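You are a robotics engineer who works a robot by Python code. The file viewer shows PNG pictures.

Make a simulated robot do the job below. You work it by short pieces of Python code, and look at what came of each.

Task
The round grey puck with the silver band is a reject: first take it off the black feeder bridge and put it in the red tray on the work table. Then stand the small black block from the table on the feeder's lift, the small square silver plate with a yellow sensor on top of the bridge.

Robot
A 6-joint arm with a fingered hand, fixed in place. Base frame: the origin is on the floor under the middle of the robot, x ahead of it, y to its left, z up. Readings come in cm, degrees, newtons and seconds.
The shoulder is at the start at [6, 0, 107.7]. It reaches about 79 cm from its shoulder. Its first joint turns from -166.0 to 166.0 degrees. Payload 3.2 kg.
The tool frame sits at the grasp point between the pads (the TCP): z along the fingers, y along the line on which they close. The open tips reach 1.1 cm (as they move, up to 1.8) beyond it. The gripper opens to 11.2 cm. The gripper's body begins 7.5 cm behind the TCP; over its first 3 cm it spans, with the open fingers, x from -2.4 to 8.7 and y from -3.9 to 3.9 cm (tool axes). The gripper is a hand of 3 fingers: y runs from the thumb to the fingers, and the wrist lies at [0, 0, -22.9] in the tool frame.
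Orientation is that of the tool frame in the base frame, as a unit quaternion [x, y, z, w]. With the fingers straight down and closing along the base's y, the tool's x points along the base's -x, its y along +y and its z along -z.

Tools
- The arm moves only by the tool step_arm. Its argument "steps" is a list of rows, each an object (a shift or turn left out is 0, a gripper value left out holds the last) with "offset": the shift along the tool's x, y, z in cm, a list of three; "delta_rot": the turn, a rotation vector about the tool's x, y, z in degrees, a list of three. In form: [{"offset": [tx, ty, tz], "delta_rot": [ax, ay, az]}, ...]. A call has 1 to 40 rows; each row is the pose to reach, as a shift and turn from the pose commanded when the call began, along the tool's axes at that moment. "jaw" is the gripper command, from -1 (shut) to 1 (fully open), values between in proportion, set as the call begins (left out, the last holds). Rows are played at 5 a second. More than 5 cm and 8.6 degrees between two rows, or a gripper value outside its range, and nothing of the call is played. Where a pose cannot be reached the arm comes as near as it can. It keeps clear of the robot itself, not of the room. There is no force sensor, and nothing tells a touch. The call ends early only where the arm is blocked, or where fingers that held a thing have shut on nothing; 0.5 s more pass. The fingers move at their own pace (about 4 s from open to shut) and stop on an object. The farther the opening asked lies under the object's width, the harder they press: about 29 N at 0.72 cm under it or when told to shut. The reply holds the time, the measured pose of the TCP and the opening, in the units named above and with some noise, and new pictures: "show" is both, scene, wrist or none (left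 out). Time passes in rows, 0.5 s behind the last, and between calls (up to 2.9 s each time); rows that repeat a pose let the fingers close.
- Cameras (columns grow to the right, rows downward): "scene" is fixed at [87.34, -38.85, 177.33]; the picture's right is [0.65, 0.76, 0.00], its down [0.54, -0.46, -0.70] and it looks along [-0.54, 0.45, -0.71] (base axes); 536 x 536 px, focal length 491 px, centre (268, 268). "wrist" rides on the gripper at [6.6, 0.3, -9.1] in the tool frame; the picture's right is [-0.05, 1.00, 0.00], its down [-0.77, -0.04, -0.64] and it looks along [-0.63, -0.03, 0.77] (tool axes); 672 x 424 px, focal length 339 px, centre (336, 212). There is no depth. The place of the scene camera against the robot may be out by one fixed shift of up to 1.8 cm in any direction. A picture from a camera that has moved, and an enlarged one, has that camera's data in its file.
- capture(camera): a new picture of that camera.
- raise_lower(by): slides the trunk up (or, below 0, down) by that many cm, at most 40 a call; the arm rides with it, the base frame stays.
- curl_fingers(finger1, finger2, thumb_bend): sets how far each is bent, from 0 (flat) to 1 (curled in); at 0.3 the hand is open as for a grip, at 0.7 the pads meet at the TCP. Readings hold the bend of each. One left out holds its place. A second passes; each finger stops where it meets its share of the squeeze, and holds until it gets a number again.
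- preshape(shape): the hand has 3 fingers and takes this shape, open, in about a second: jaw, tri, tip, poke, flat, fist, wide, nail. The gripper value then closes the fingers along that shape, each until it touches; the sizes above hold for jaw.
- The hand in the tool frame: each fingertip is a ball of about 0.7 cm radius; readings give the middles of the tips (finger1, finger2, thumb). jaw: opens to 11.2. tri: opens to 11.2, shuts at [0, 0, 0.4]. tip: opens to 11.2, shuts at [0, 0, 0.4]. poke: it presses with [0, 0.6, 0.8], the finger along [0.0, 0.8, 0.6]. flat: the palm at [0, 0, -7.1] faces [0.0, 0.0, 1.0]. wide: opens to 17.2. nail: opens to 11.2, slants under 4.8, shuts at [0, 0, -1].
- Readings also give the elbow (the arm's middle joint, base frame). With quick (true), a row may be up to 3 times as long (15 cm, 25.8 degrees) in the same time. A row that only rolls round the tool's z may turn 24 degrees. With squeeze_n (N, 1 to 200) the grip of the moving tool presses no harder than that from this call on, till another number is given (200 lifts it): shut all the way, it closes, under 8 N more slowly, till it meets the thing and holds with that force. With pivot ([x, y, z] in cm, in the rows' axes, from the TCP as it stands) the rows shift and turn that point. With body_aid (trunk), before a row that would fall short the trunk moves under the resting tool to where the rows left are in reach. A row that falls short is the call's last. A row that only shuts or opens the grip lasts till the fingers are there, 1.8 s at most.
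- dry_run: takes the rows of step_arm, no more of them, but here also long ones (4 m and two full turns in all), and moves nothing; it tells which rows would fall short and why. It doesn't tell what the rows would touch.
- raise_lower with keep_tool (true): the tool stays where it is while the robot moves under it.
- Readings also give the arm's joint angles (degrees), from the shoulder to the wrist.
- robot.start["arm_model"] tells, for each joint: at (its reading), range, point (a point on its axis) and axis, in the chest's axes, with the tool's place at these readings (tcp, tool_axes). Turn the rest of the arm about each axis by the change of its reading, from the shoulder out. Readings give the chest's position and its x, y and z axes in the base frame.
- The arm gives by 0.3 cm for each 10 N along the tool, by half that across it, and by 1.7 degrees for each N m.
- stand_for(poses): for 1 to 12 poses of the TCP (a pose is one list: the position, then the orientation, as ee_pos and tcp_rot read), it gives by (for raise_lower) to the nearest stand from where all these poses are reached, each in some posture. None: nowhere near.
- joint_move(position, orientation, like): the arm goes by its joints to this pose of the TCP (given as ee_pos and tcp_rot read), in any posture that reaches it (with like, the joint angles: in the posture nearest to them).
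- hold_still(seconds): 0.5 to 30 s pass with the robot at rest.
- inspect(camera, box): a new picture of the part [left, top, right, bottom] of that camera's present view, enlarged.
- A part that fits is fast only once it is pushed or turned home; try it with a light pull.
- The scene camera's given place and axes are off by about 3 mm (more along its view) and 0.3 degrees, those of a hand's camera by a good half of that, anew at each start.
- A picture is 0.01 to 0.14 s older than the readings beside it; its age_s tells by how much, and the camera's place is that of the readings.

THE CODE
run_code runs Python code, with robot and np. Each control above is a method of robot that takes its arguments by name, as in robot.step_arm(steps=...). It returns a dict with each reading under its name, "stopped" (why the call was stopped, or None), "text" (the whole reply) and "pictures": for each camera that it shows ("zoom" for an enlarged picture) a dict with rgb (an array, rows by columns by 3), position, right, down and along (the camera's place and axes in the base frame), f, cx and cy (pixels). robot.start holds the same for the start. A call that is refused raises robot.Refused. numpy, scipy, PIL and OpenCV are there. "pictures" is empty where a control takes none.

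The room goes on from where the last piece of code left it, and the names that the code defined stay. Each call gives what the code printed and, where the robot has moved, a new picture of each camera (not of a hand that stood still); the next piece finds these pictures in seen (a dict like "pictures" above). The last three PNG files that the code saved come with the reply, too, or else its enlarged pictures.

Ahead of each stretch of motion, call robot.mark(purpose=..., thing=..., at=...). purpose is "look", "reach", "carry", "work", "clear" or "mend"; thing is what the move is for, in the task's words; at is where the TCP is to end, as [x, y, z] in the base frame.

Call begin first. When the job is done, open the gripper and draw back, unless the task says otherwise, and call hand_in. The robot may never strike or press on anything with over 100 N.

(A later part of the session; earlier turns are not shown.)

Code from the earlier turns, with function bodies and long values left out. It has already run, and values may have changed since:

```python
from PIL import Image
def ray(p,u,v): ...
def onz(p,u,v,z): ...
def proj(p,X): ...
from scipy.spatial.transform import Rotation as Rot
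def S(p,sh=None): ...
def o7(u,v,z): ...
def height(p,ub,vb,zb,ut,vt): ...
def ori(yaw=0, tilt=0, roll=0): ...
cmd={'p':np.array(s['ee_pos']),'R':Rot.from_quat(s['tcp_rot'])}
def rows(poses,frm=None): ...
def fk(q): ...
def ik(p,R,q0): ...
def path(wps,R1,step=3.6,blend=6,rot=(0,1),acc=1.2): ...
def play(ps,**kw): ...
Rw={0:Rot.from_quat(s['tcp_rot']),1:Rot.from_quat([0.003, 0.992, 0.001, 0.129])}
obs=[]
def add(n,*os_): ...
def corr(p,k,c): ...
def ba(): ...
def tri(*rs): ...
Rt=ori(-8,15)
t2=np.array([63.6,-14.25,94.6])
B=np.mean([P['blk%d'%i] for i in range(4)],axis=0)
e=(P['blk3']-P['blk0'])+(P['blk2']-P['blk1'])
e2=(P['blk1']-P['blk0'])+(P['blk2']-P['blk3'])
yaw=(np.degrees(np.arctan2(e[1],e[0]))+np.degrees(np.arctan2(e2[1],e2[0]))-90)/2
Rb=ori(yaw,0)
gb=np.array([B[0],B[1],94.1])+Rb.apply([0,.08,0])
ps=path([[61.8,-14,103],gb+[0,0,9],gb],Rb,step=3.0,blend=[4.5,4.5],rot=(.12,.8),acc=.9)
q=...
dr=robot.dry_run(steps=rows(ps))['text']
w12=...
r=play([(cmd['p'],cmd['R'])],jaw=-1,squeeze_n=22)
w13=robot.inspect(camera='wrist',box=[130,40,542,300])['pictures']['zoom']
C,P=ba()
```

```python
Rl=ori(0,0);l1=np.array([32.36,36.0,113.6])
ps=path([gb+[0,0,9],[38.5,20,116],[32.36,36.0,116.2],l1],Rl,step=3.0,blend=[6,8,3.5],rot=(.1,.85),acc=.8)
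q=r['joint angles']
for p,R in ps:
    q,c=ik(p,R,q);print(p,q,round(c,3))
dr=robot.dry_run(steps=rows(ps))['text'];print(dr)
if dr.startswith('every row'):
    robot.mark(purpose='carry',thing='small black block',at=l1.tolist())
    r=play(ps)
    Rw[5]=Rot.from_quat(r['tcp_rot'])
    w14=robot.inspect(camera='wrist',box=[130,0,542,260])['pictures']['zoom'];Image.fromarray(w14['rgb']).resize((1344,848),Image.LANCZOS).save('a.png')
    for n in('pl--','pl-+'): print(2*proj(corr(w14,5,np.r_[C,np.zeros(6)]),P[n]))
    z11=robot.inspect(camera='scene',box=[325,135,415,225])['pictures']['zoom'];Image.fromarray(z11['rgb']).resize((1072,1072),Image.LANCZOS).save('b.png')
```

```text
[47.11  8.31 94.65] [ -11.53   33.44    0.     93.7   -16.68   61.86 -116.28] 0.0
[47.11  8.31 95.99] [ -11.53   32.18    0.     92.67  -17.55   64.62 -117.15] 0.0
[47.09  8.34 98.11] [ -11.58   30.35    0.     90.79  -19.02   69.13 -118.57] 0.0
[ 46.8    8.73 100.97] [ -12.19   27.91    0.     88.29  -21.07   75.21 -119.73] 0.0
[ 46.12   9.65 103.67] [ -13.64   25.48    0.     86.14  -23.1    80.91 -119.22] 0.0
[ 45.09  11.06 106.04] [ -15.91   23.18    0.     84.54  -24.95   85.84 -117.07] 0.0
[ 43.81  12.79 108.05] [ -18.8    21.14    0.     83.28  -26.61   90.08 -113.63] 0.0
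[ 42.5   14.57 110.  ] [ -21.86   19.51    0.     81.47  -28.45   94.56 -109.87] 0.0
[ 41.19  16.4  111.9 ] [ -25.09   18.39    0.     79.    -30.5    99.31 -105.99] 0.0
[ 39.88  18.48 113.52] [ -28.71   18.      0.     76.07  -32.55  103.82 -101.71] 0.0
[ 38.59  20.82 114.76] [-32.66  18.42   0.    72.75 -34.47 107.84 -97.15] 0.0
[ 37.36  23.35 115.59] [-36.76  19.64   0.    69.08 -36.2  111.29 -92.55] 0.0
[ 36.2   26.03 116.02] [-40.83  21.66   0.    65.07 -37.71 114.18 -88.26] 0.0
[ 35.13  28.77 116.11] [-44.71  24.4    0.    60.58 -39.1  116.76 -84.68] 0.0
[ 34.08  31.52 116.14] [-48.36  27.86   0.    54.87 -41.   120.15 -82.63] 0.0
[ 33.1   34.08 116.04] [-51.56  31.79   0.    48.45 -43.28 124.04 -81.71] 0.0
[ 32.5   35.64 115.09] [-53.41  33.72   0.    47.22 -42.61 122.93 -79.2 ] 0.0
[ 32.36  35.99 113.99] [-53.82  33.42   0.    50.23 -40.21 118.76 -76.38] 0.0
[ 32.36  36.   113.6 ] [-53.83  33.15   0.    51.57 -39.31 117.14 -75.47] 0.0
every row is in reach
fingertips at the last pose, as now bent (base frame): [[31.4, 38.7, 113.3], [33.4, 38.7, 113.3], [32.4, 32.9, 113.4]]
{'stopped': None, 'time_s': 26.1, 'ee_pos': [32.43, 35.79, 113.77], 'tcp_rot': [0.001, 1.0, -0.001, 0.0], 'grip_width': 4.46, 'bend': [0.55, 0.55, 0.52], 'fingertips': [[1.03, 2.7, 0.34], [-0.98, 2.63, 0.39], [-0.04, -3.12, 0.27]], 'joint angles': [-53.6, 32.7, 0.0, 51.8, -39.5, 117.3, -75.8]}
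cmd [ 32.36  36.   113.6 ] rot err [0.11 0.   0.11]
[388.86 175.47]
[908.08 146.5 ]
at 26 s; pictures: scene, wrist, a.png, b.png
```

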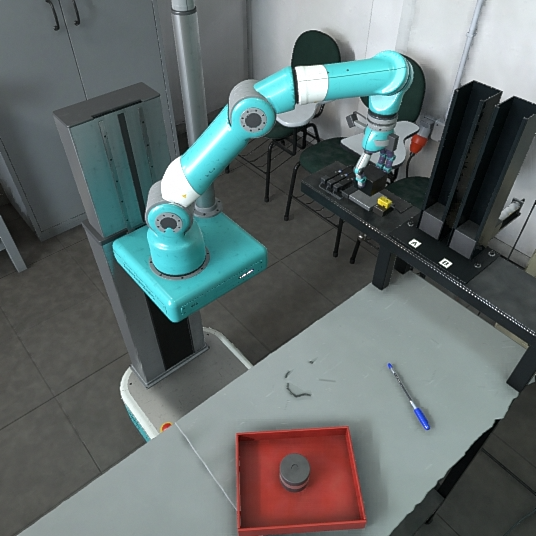

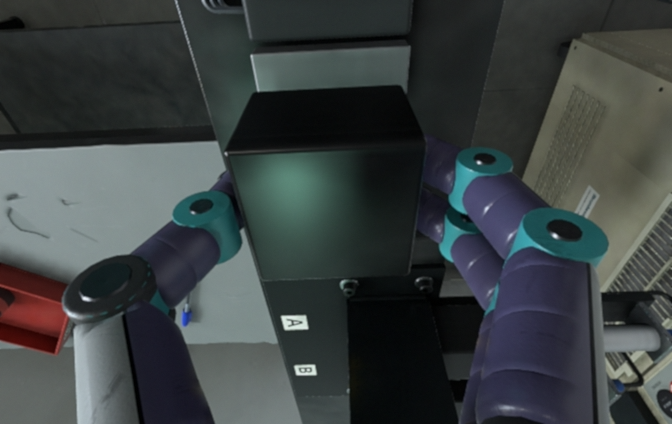

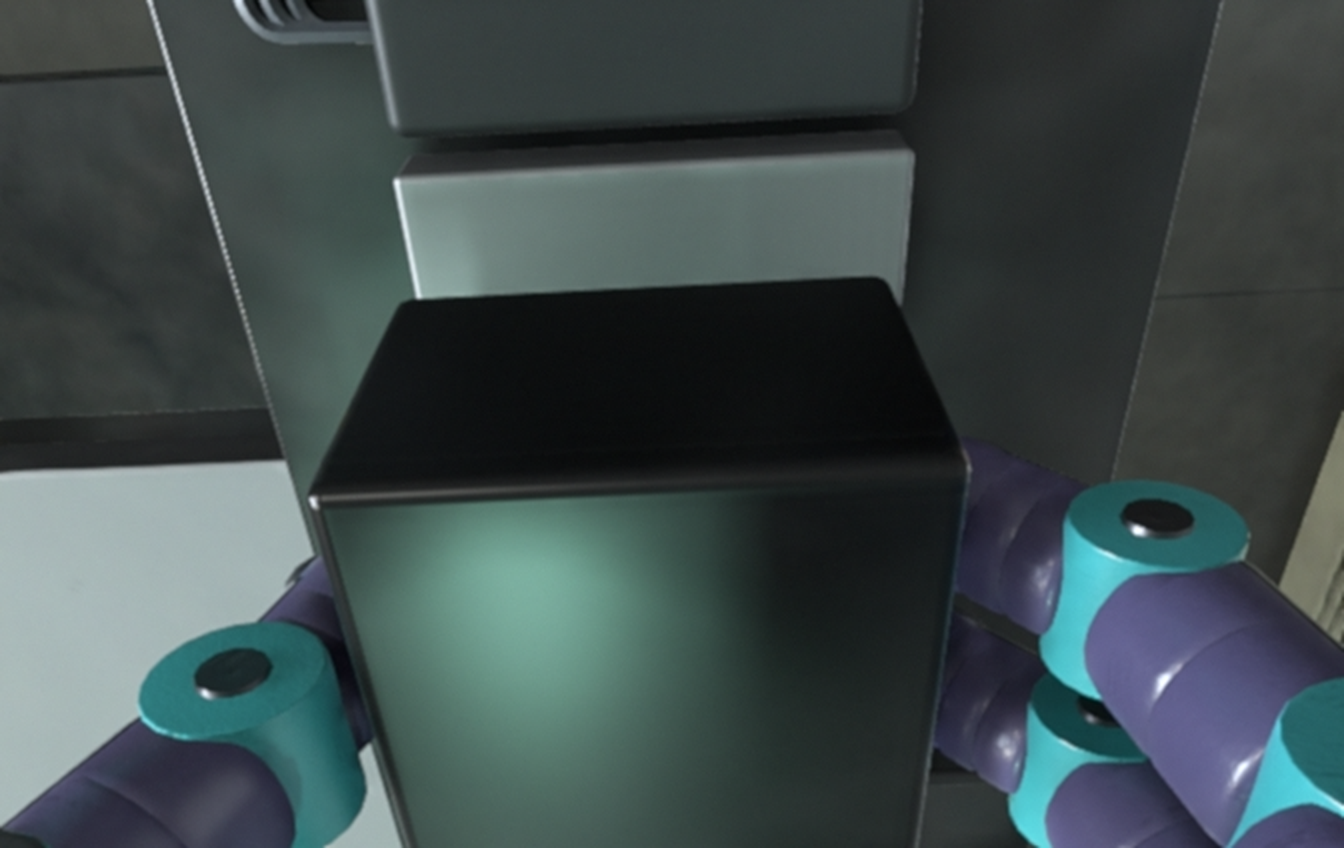

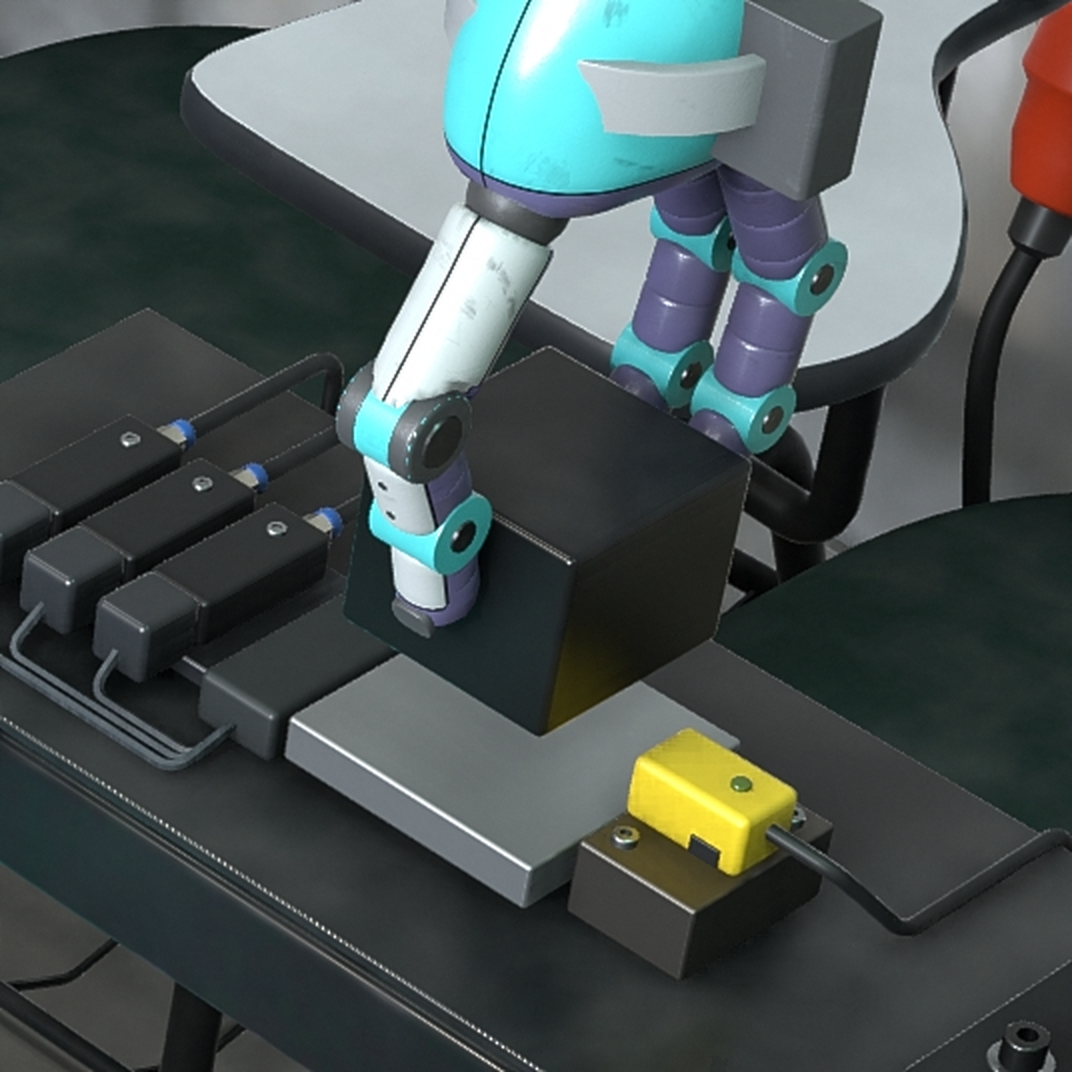

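```python
add('pl--',(w14,5,395/2,178/2));add('pl-+',(w14,5,914/2,150/2))
add('hb--',(w14,5,403/2,301/2),(z11,'s',344/2,615/2))
add('ht-+',(w14,5,967/2,467/2),(z11,'s',550/2,346/2))
C,P=ba()
zz=corr(z11,'s',C)
print(onz(zz,544/2,736/2,P['hb--'][2]),onz(zz,716/2,635/2,P['hb--'][2]),onz(zz,572/2,563/2,P['ht-+'][2]),onz(zz,750/2,461/2,P['ht-+'][2]))
```

```text
19.92748716160647 [[-0.84 -0.52 -0.93 -0.04  0.07  0.07]
 [-0.27  0.08  0.22 -0.03  0.05 -0.1 ]
 [ 0.   -0.02 -0.02  0.   -0.02  0.07]
 [ 0.04  0.03 -0.01  0.06  0.08 -0.03]
 [-0.    0.03 -0.01  0.05 -0.02  0.08]
 [-0.01 -0.01  0.01 -0.09  0.06  0.01]
 [ 0.02  0.02  0.03  0.07 -0.04 -0.02]
 [-0.01 -0.03 -0.01 -0.06  0.03 -0.01]]
blk0 [45.78  5.07 95.49] 0.03
blk1 [44.02  9.59 95.55] 0.01
blk2 [48.53 11.34 95.55] 0.03
blk3 [50.29  6.81 95.51] 0.02
blkb0 [45.73  5.06 91.7 ] 0.06
blkb1 [43.95  9.62 91.74] 0.03
tray0 [ 52.23 -17.89  94.7 ] 0.0
tray1 [64.06 -1.89 94.7 ] 0.01
tray2 [ 76.56 -11.23  94.88] 0.02
tray3 [ 64.73 -27.17  94.91] 0.03
scr [54.09 -1.23 91.5 ] 0.05
B0 [ 57.26  31.1  107.94] 0.01
B1 [ 55.45  31.11 107.91] 0.01
B2 [ 57.24  32.92 107.96] 0.01
A0 [ 49.65  31.08 107.94] 0.0
A1 [ 47.87  31.1  107.93] 0.01
A2 [ 49.64  32.92 107.97] 0.01
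hole [ 32.77  35.77 112.86] 0.01
pl-- [ 29.53  32.81 108.81] 0.01
pl++ [ 35.52  38.78 108.83] 0.01
led [ 37.68  35.8  110.56] 0.01
pl-+ [ 29.5   38.76 108.81] 0.01
hb-- [ 30.06  33.26 111.28] 0.0
ht-+ [ 30.1   38.14 115.13] 0.0
[ 34.97  33.3  111.28] [ 34.98  38.09 111.28] [ 34.95  33.22 115.13] [ 34.94  38.08 115.13]
at 26 s; pictures: none, as the robot has not moved
```

```python
l2=np.array([32.39,36.07,111.18])
robot.mark(purpose='carry',thing='small black block',at=l2.tolist())
r=play(path([l2],Rl,step=1.0,acc=.5))
z12=robot.inspect(camera='scene',box=[325,135,415,225])['pictures']['zoom'];Image.fromarray(z12['rgb']).resize((1072,1072),Image.LANCZOS).save('b.png')
```

```text
{'stopped': None, 'time_s': 27.4, 'ee_pos': [32.41, 35.99, 111.32], 'tcp_rot': [0.0, 1.0, 0.002, 0.002], 'grip_width': 4.46, 'bend': [0.55, 0.55, 0.52], 'fingertips': [[1.03, 2.7, 0.34], [-0.98, 2.63, 0.39], [-0.04, -3.12, 0.27]], 'joint angles': [-53.8, 31.6, 0.0, 59.0, -34.8, 108.3, -70.9]}
cmd [ 32.39  36.07 111.18] rot err [-0.23 -0.23  0.  ]
at 27 s; pictures: scene, wrist, b.png
```

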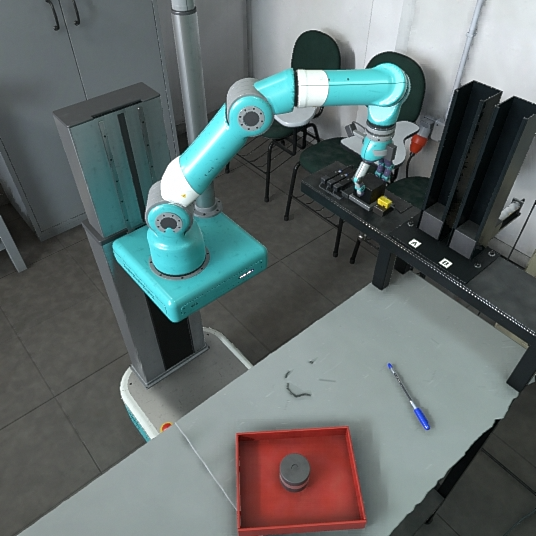

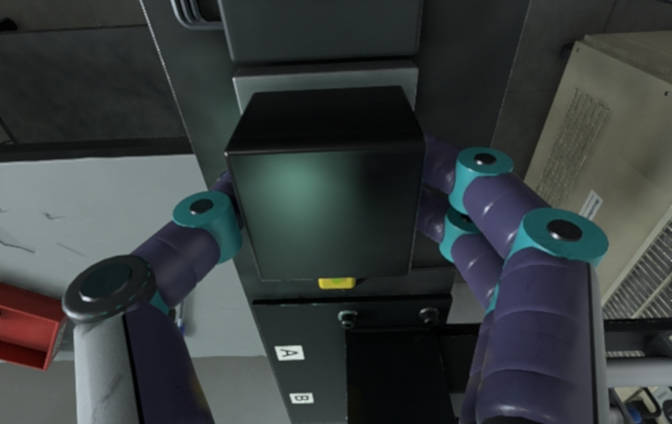

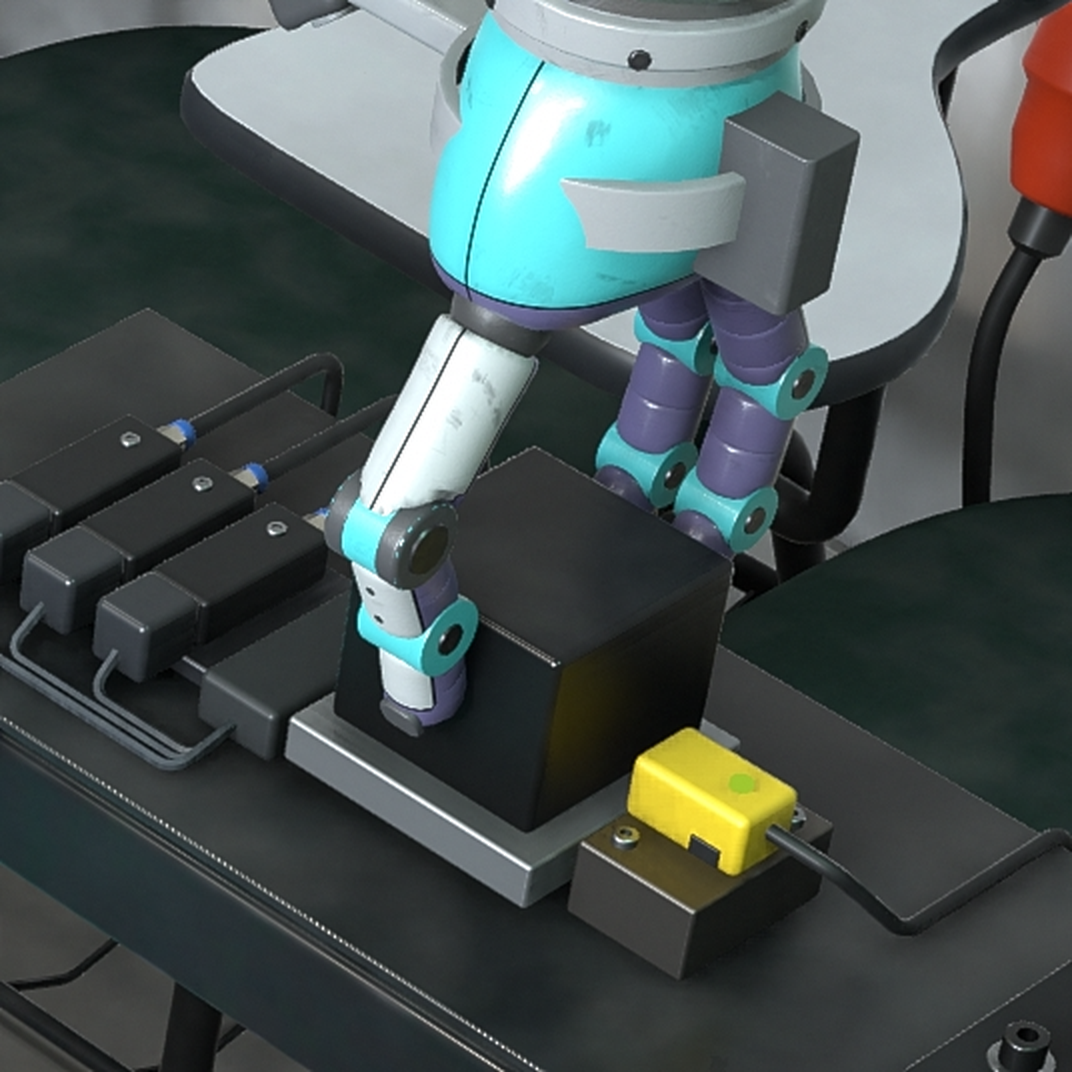

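```python
end=np.array([30.,23.,123.])
ps=path([[32.2,35.9,119.5],end],Rl,step=2.6,blend=3.5,acc=.9)
q=r['joint angles']
for p,R in ps:
    q,c=ik(p,R,q);print(p,q,round(c,3))
dr=robot.dry_run(steps=rows(ps))['text'];print(dr)
if dr.startswith('every row'):
    robot.mark(purpose='clear',thing='small black block',at=end.tolist())
    r=play([(cmd['p'],cmd['R'])],jaw=0.45)
    if r['grip_width']>7: r=play(ps,jaw=1)
    z13=robot.inspect(camera='scene',box=[325,145,415,235])['pictures']['zoom'];Image.fromarray(z13['rgb']).save('a.png')
    z14=robot.inspect(camera='scene',box=[220,376,380,536])['pictures']['zoom'];Image.fromarray(z14['rgb']).save('b.png')
```

```text
[ 32.38  36.06 111.79] [-53.86  32.35   0.    56.96 -35.78 110.47 -71.92] 0.0
[ 32.34  36.03 113.27] [-53.87  32.97   0.    52.62 -38.61 115.86 -74.73] 0.0
[ 32.29  35.98 115.62] [-53.89  34.83   0.    44.04 -44.61 126.22 -80.72] 0.0
[ 32.17  35.54 118.08] [-53.69  37.32   0.    33.71 -54.03 140.09 -90.34] 0.0
[ 31.86  33.87 119.88] [-52.7   34.4    0.    34.74 -56.97 143.96 -94.26] 0.0
[ 31.45  31.53 120.69] [-51.14  27.71   0.    44.61 -52.22 137.6  -91.07] 0.0
[ 31.05  29.13 121.34] [-49.38  22.08   0.    52.32 -49.55 133.8  -90.17] 0.0
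[ 30.64  26.74 121.99] [-47.41  17.24   0.    58.24 -48.27 131.91 -90.86] 0.0
[ 30.28  24.66 122.55] [-45.52  13.48   0.    62.39 -47.83 131.24 -92.3 ] 0.0
[ 30.07  23.42 122.89] [-44.29  11.37   0.    64.54 -47.78 131.16 -93.48] 0.0
[ 30.  23. 123.] [-43.87  10.69   0.    65.21 -47.79 131.19 -93.92] 0.0
every row is in reach
fingertips at the last pose, as now bent (base frame): [[29.0, 25.7, 122.7], [31.0, 25.7, 122.7], [30.0, 19.9, 122.8]]
{'stopped': None, 'time_s': 28.9, 'ee_pos': [32.44, 35.99, 111.3], 'tcp_rot': [0.0, 1.0, 0.001, 0.002], 'grip_width': 7.81, 'bend': [0.41, 0.41, 0.43], 'fingertips': [[0.95, 4.75, 0.32], [-1.02, 4.72, 0.36], [-0.02, -4.81, 0.35]], 'joint angles': [-53.8, 31.6, 0.0, 59.1, -34.7, 108.2, -70.8]}
cmd [ 32.39  36.07 111.18] rot err [-0.11 -0.23  0.  ]
{'stopped': None, 'time_s': 31.5, 'ee_pos': [29.96, 22.97, 123.06], 'tcp_rot': [0.0, 1.0, 0.002, 0.002], 'grip_width': 11.17, 'bend': [0.3, 0.3, 0.3], 'fingertips': [[1.01, 6.29, 0.38], [-1.0, 6.27, 0.41], [-0.01, -6.42, 0.29]], 'joint angles': [-43.7, 10.3, 0.0, 65.7, -47.5, 130.7, -93.8]}
cmd [ 30.  23. 123.] rot err [-0.23 -0.23  0.  ]
at 31 s; pictures: scene, wrist, a.png, b.png
```

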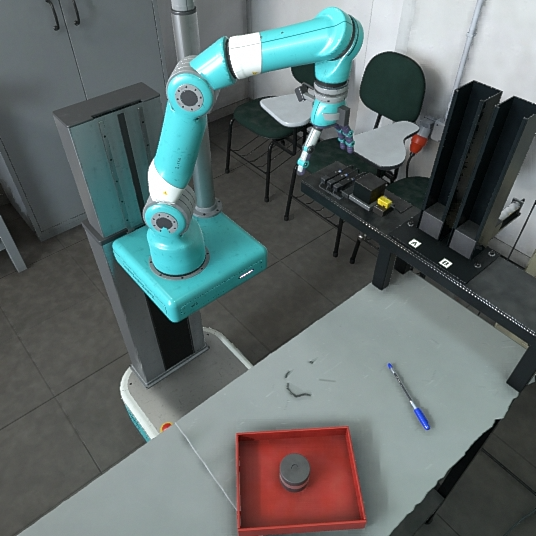

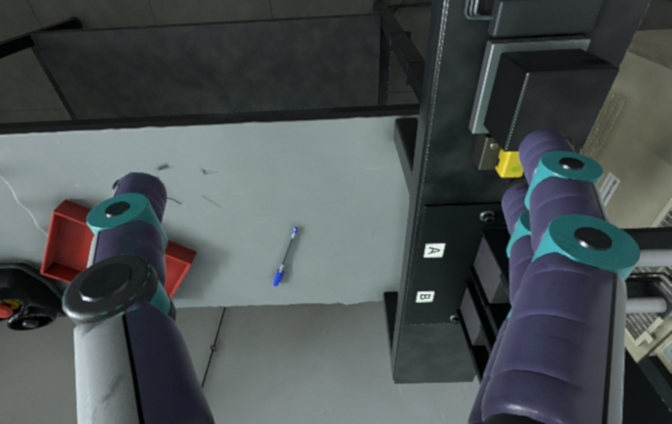

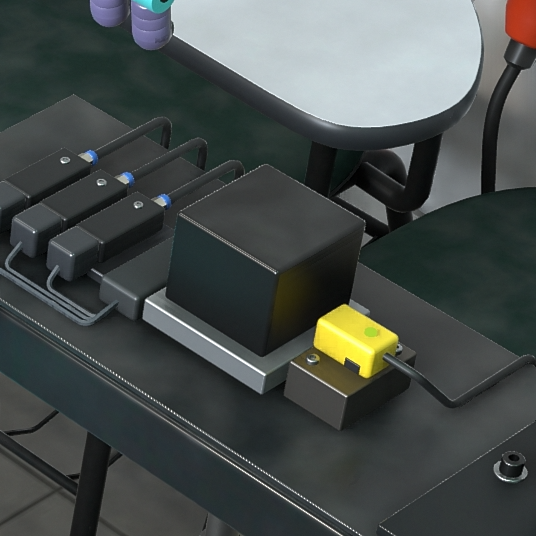

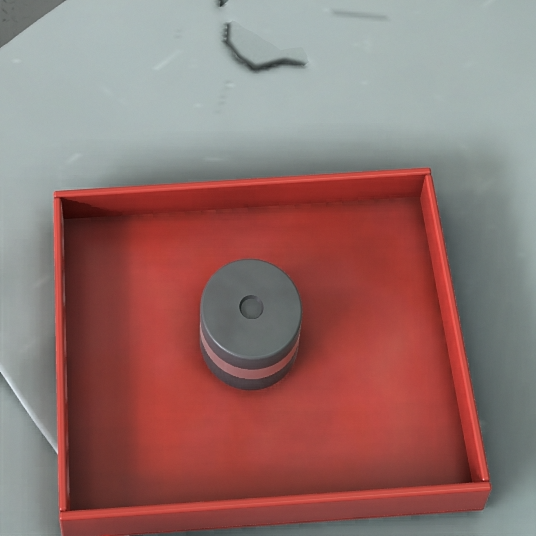

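Request:
hand_in()

```text
Handed in.
```

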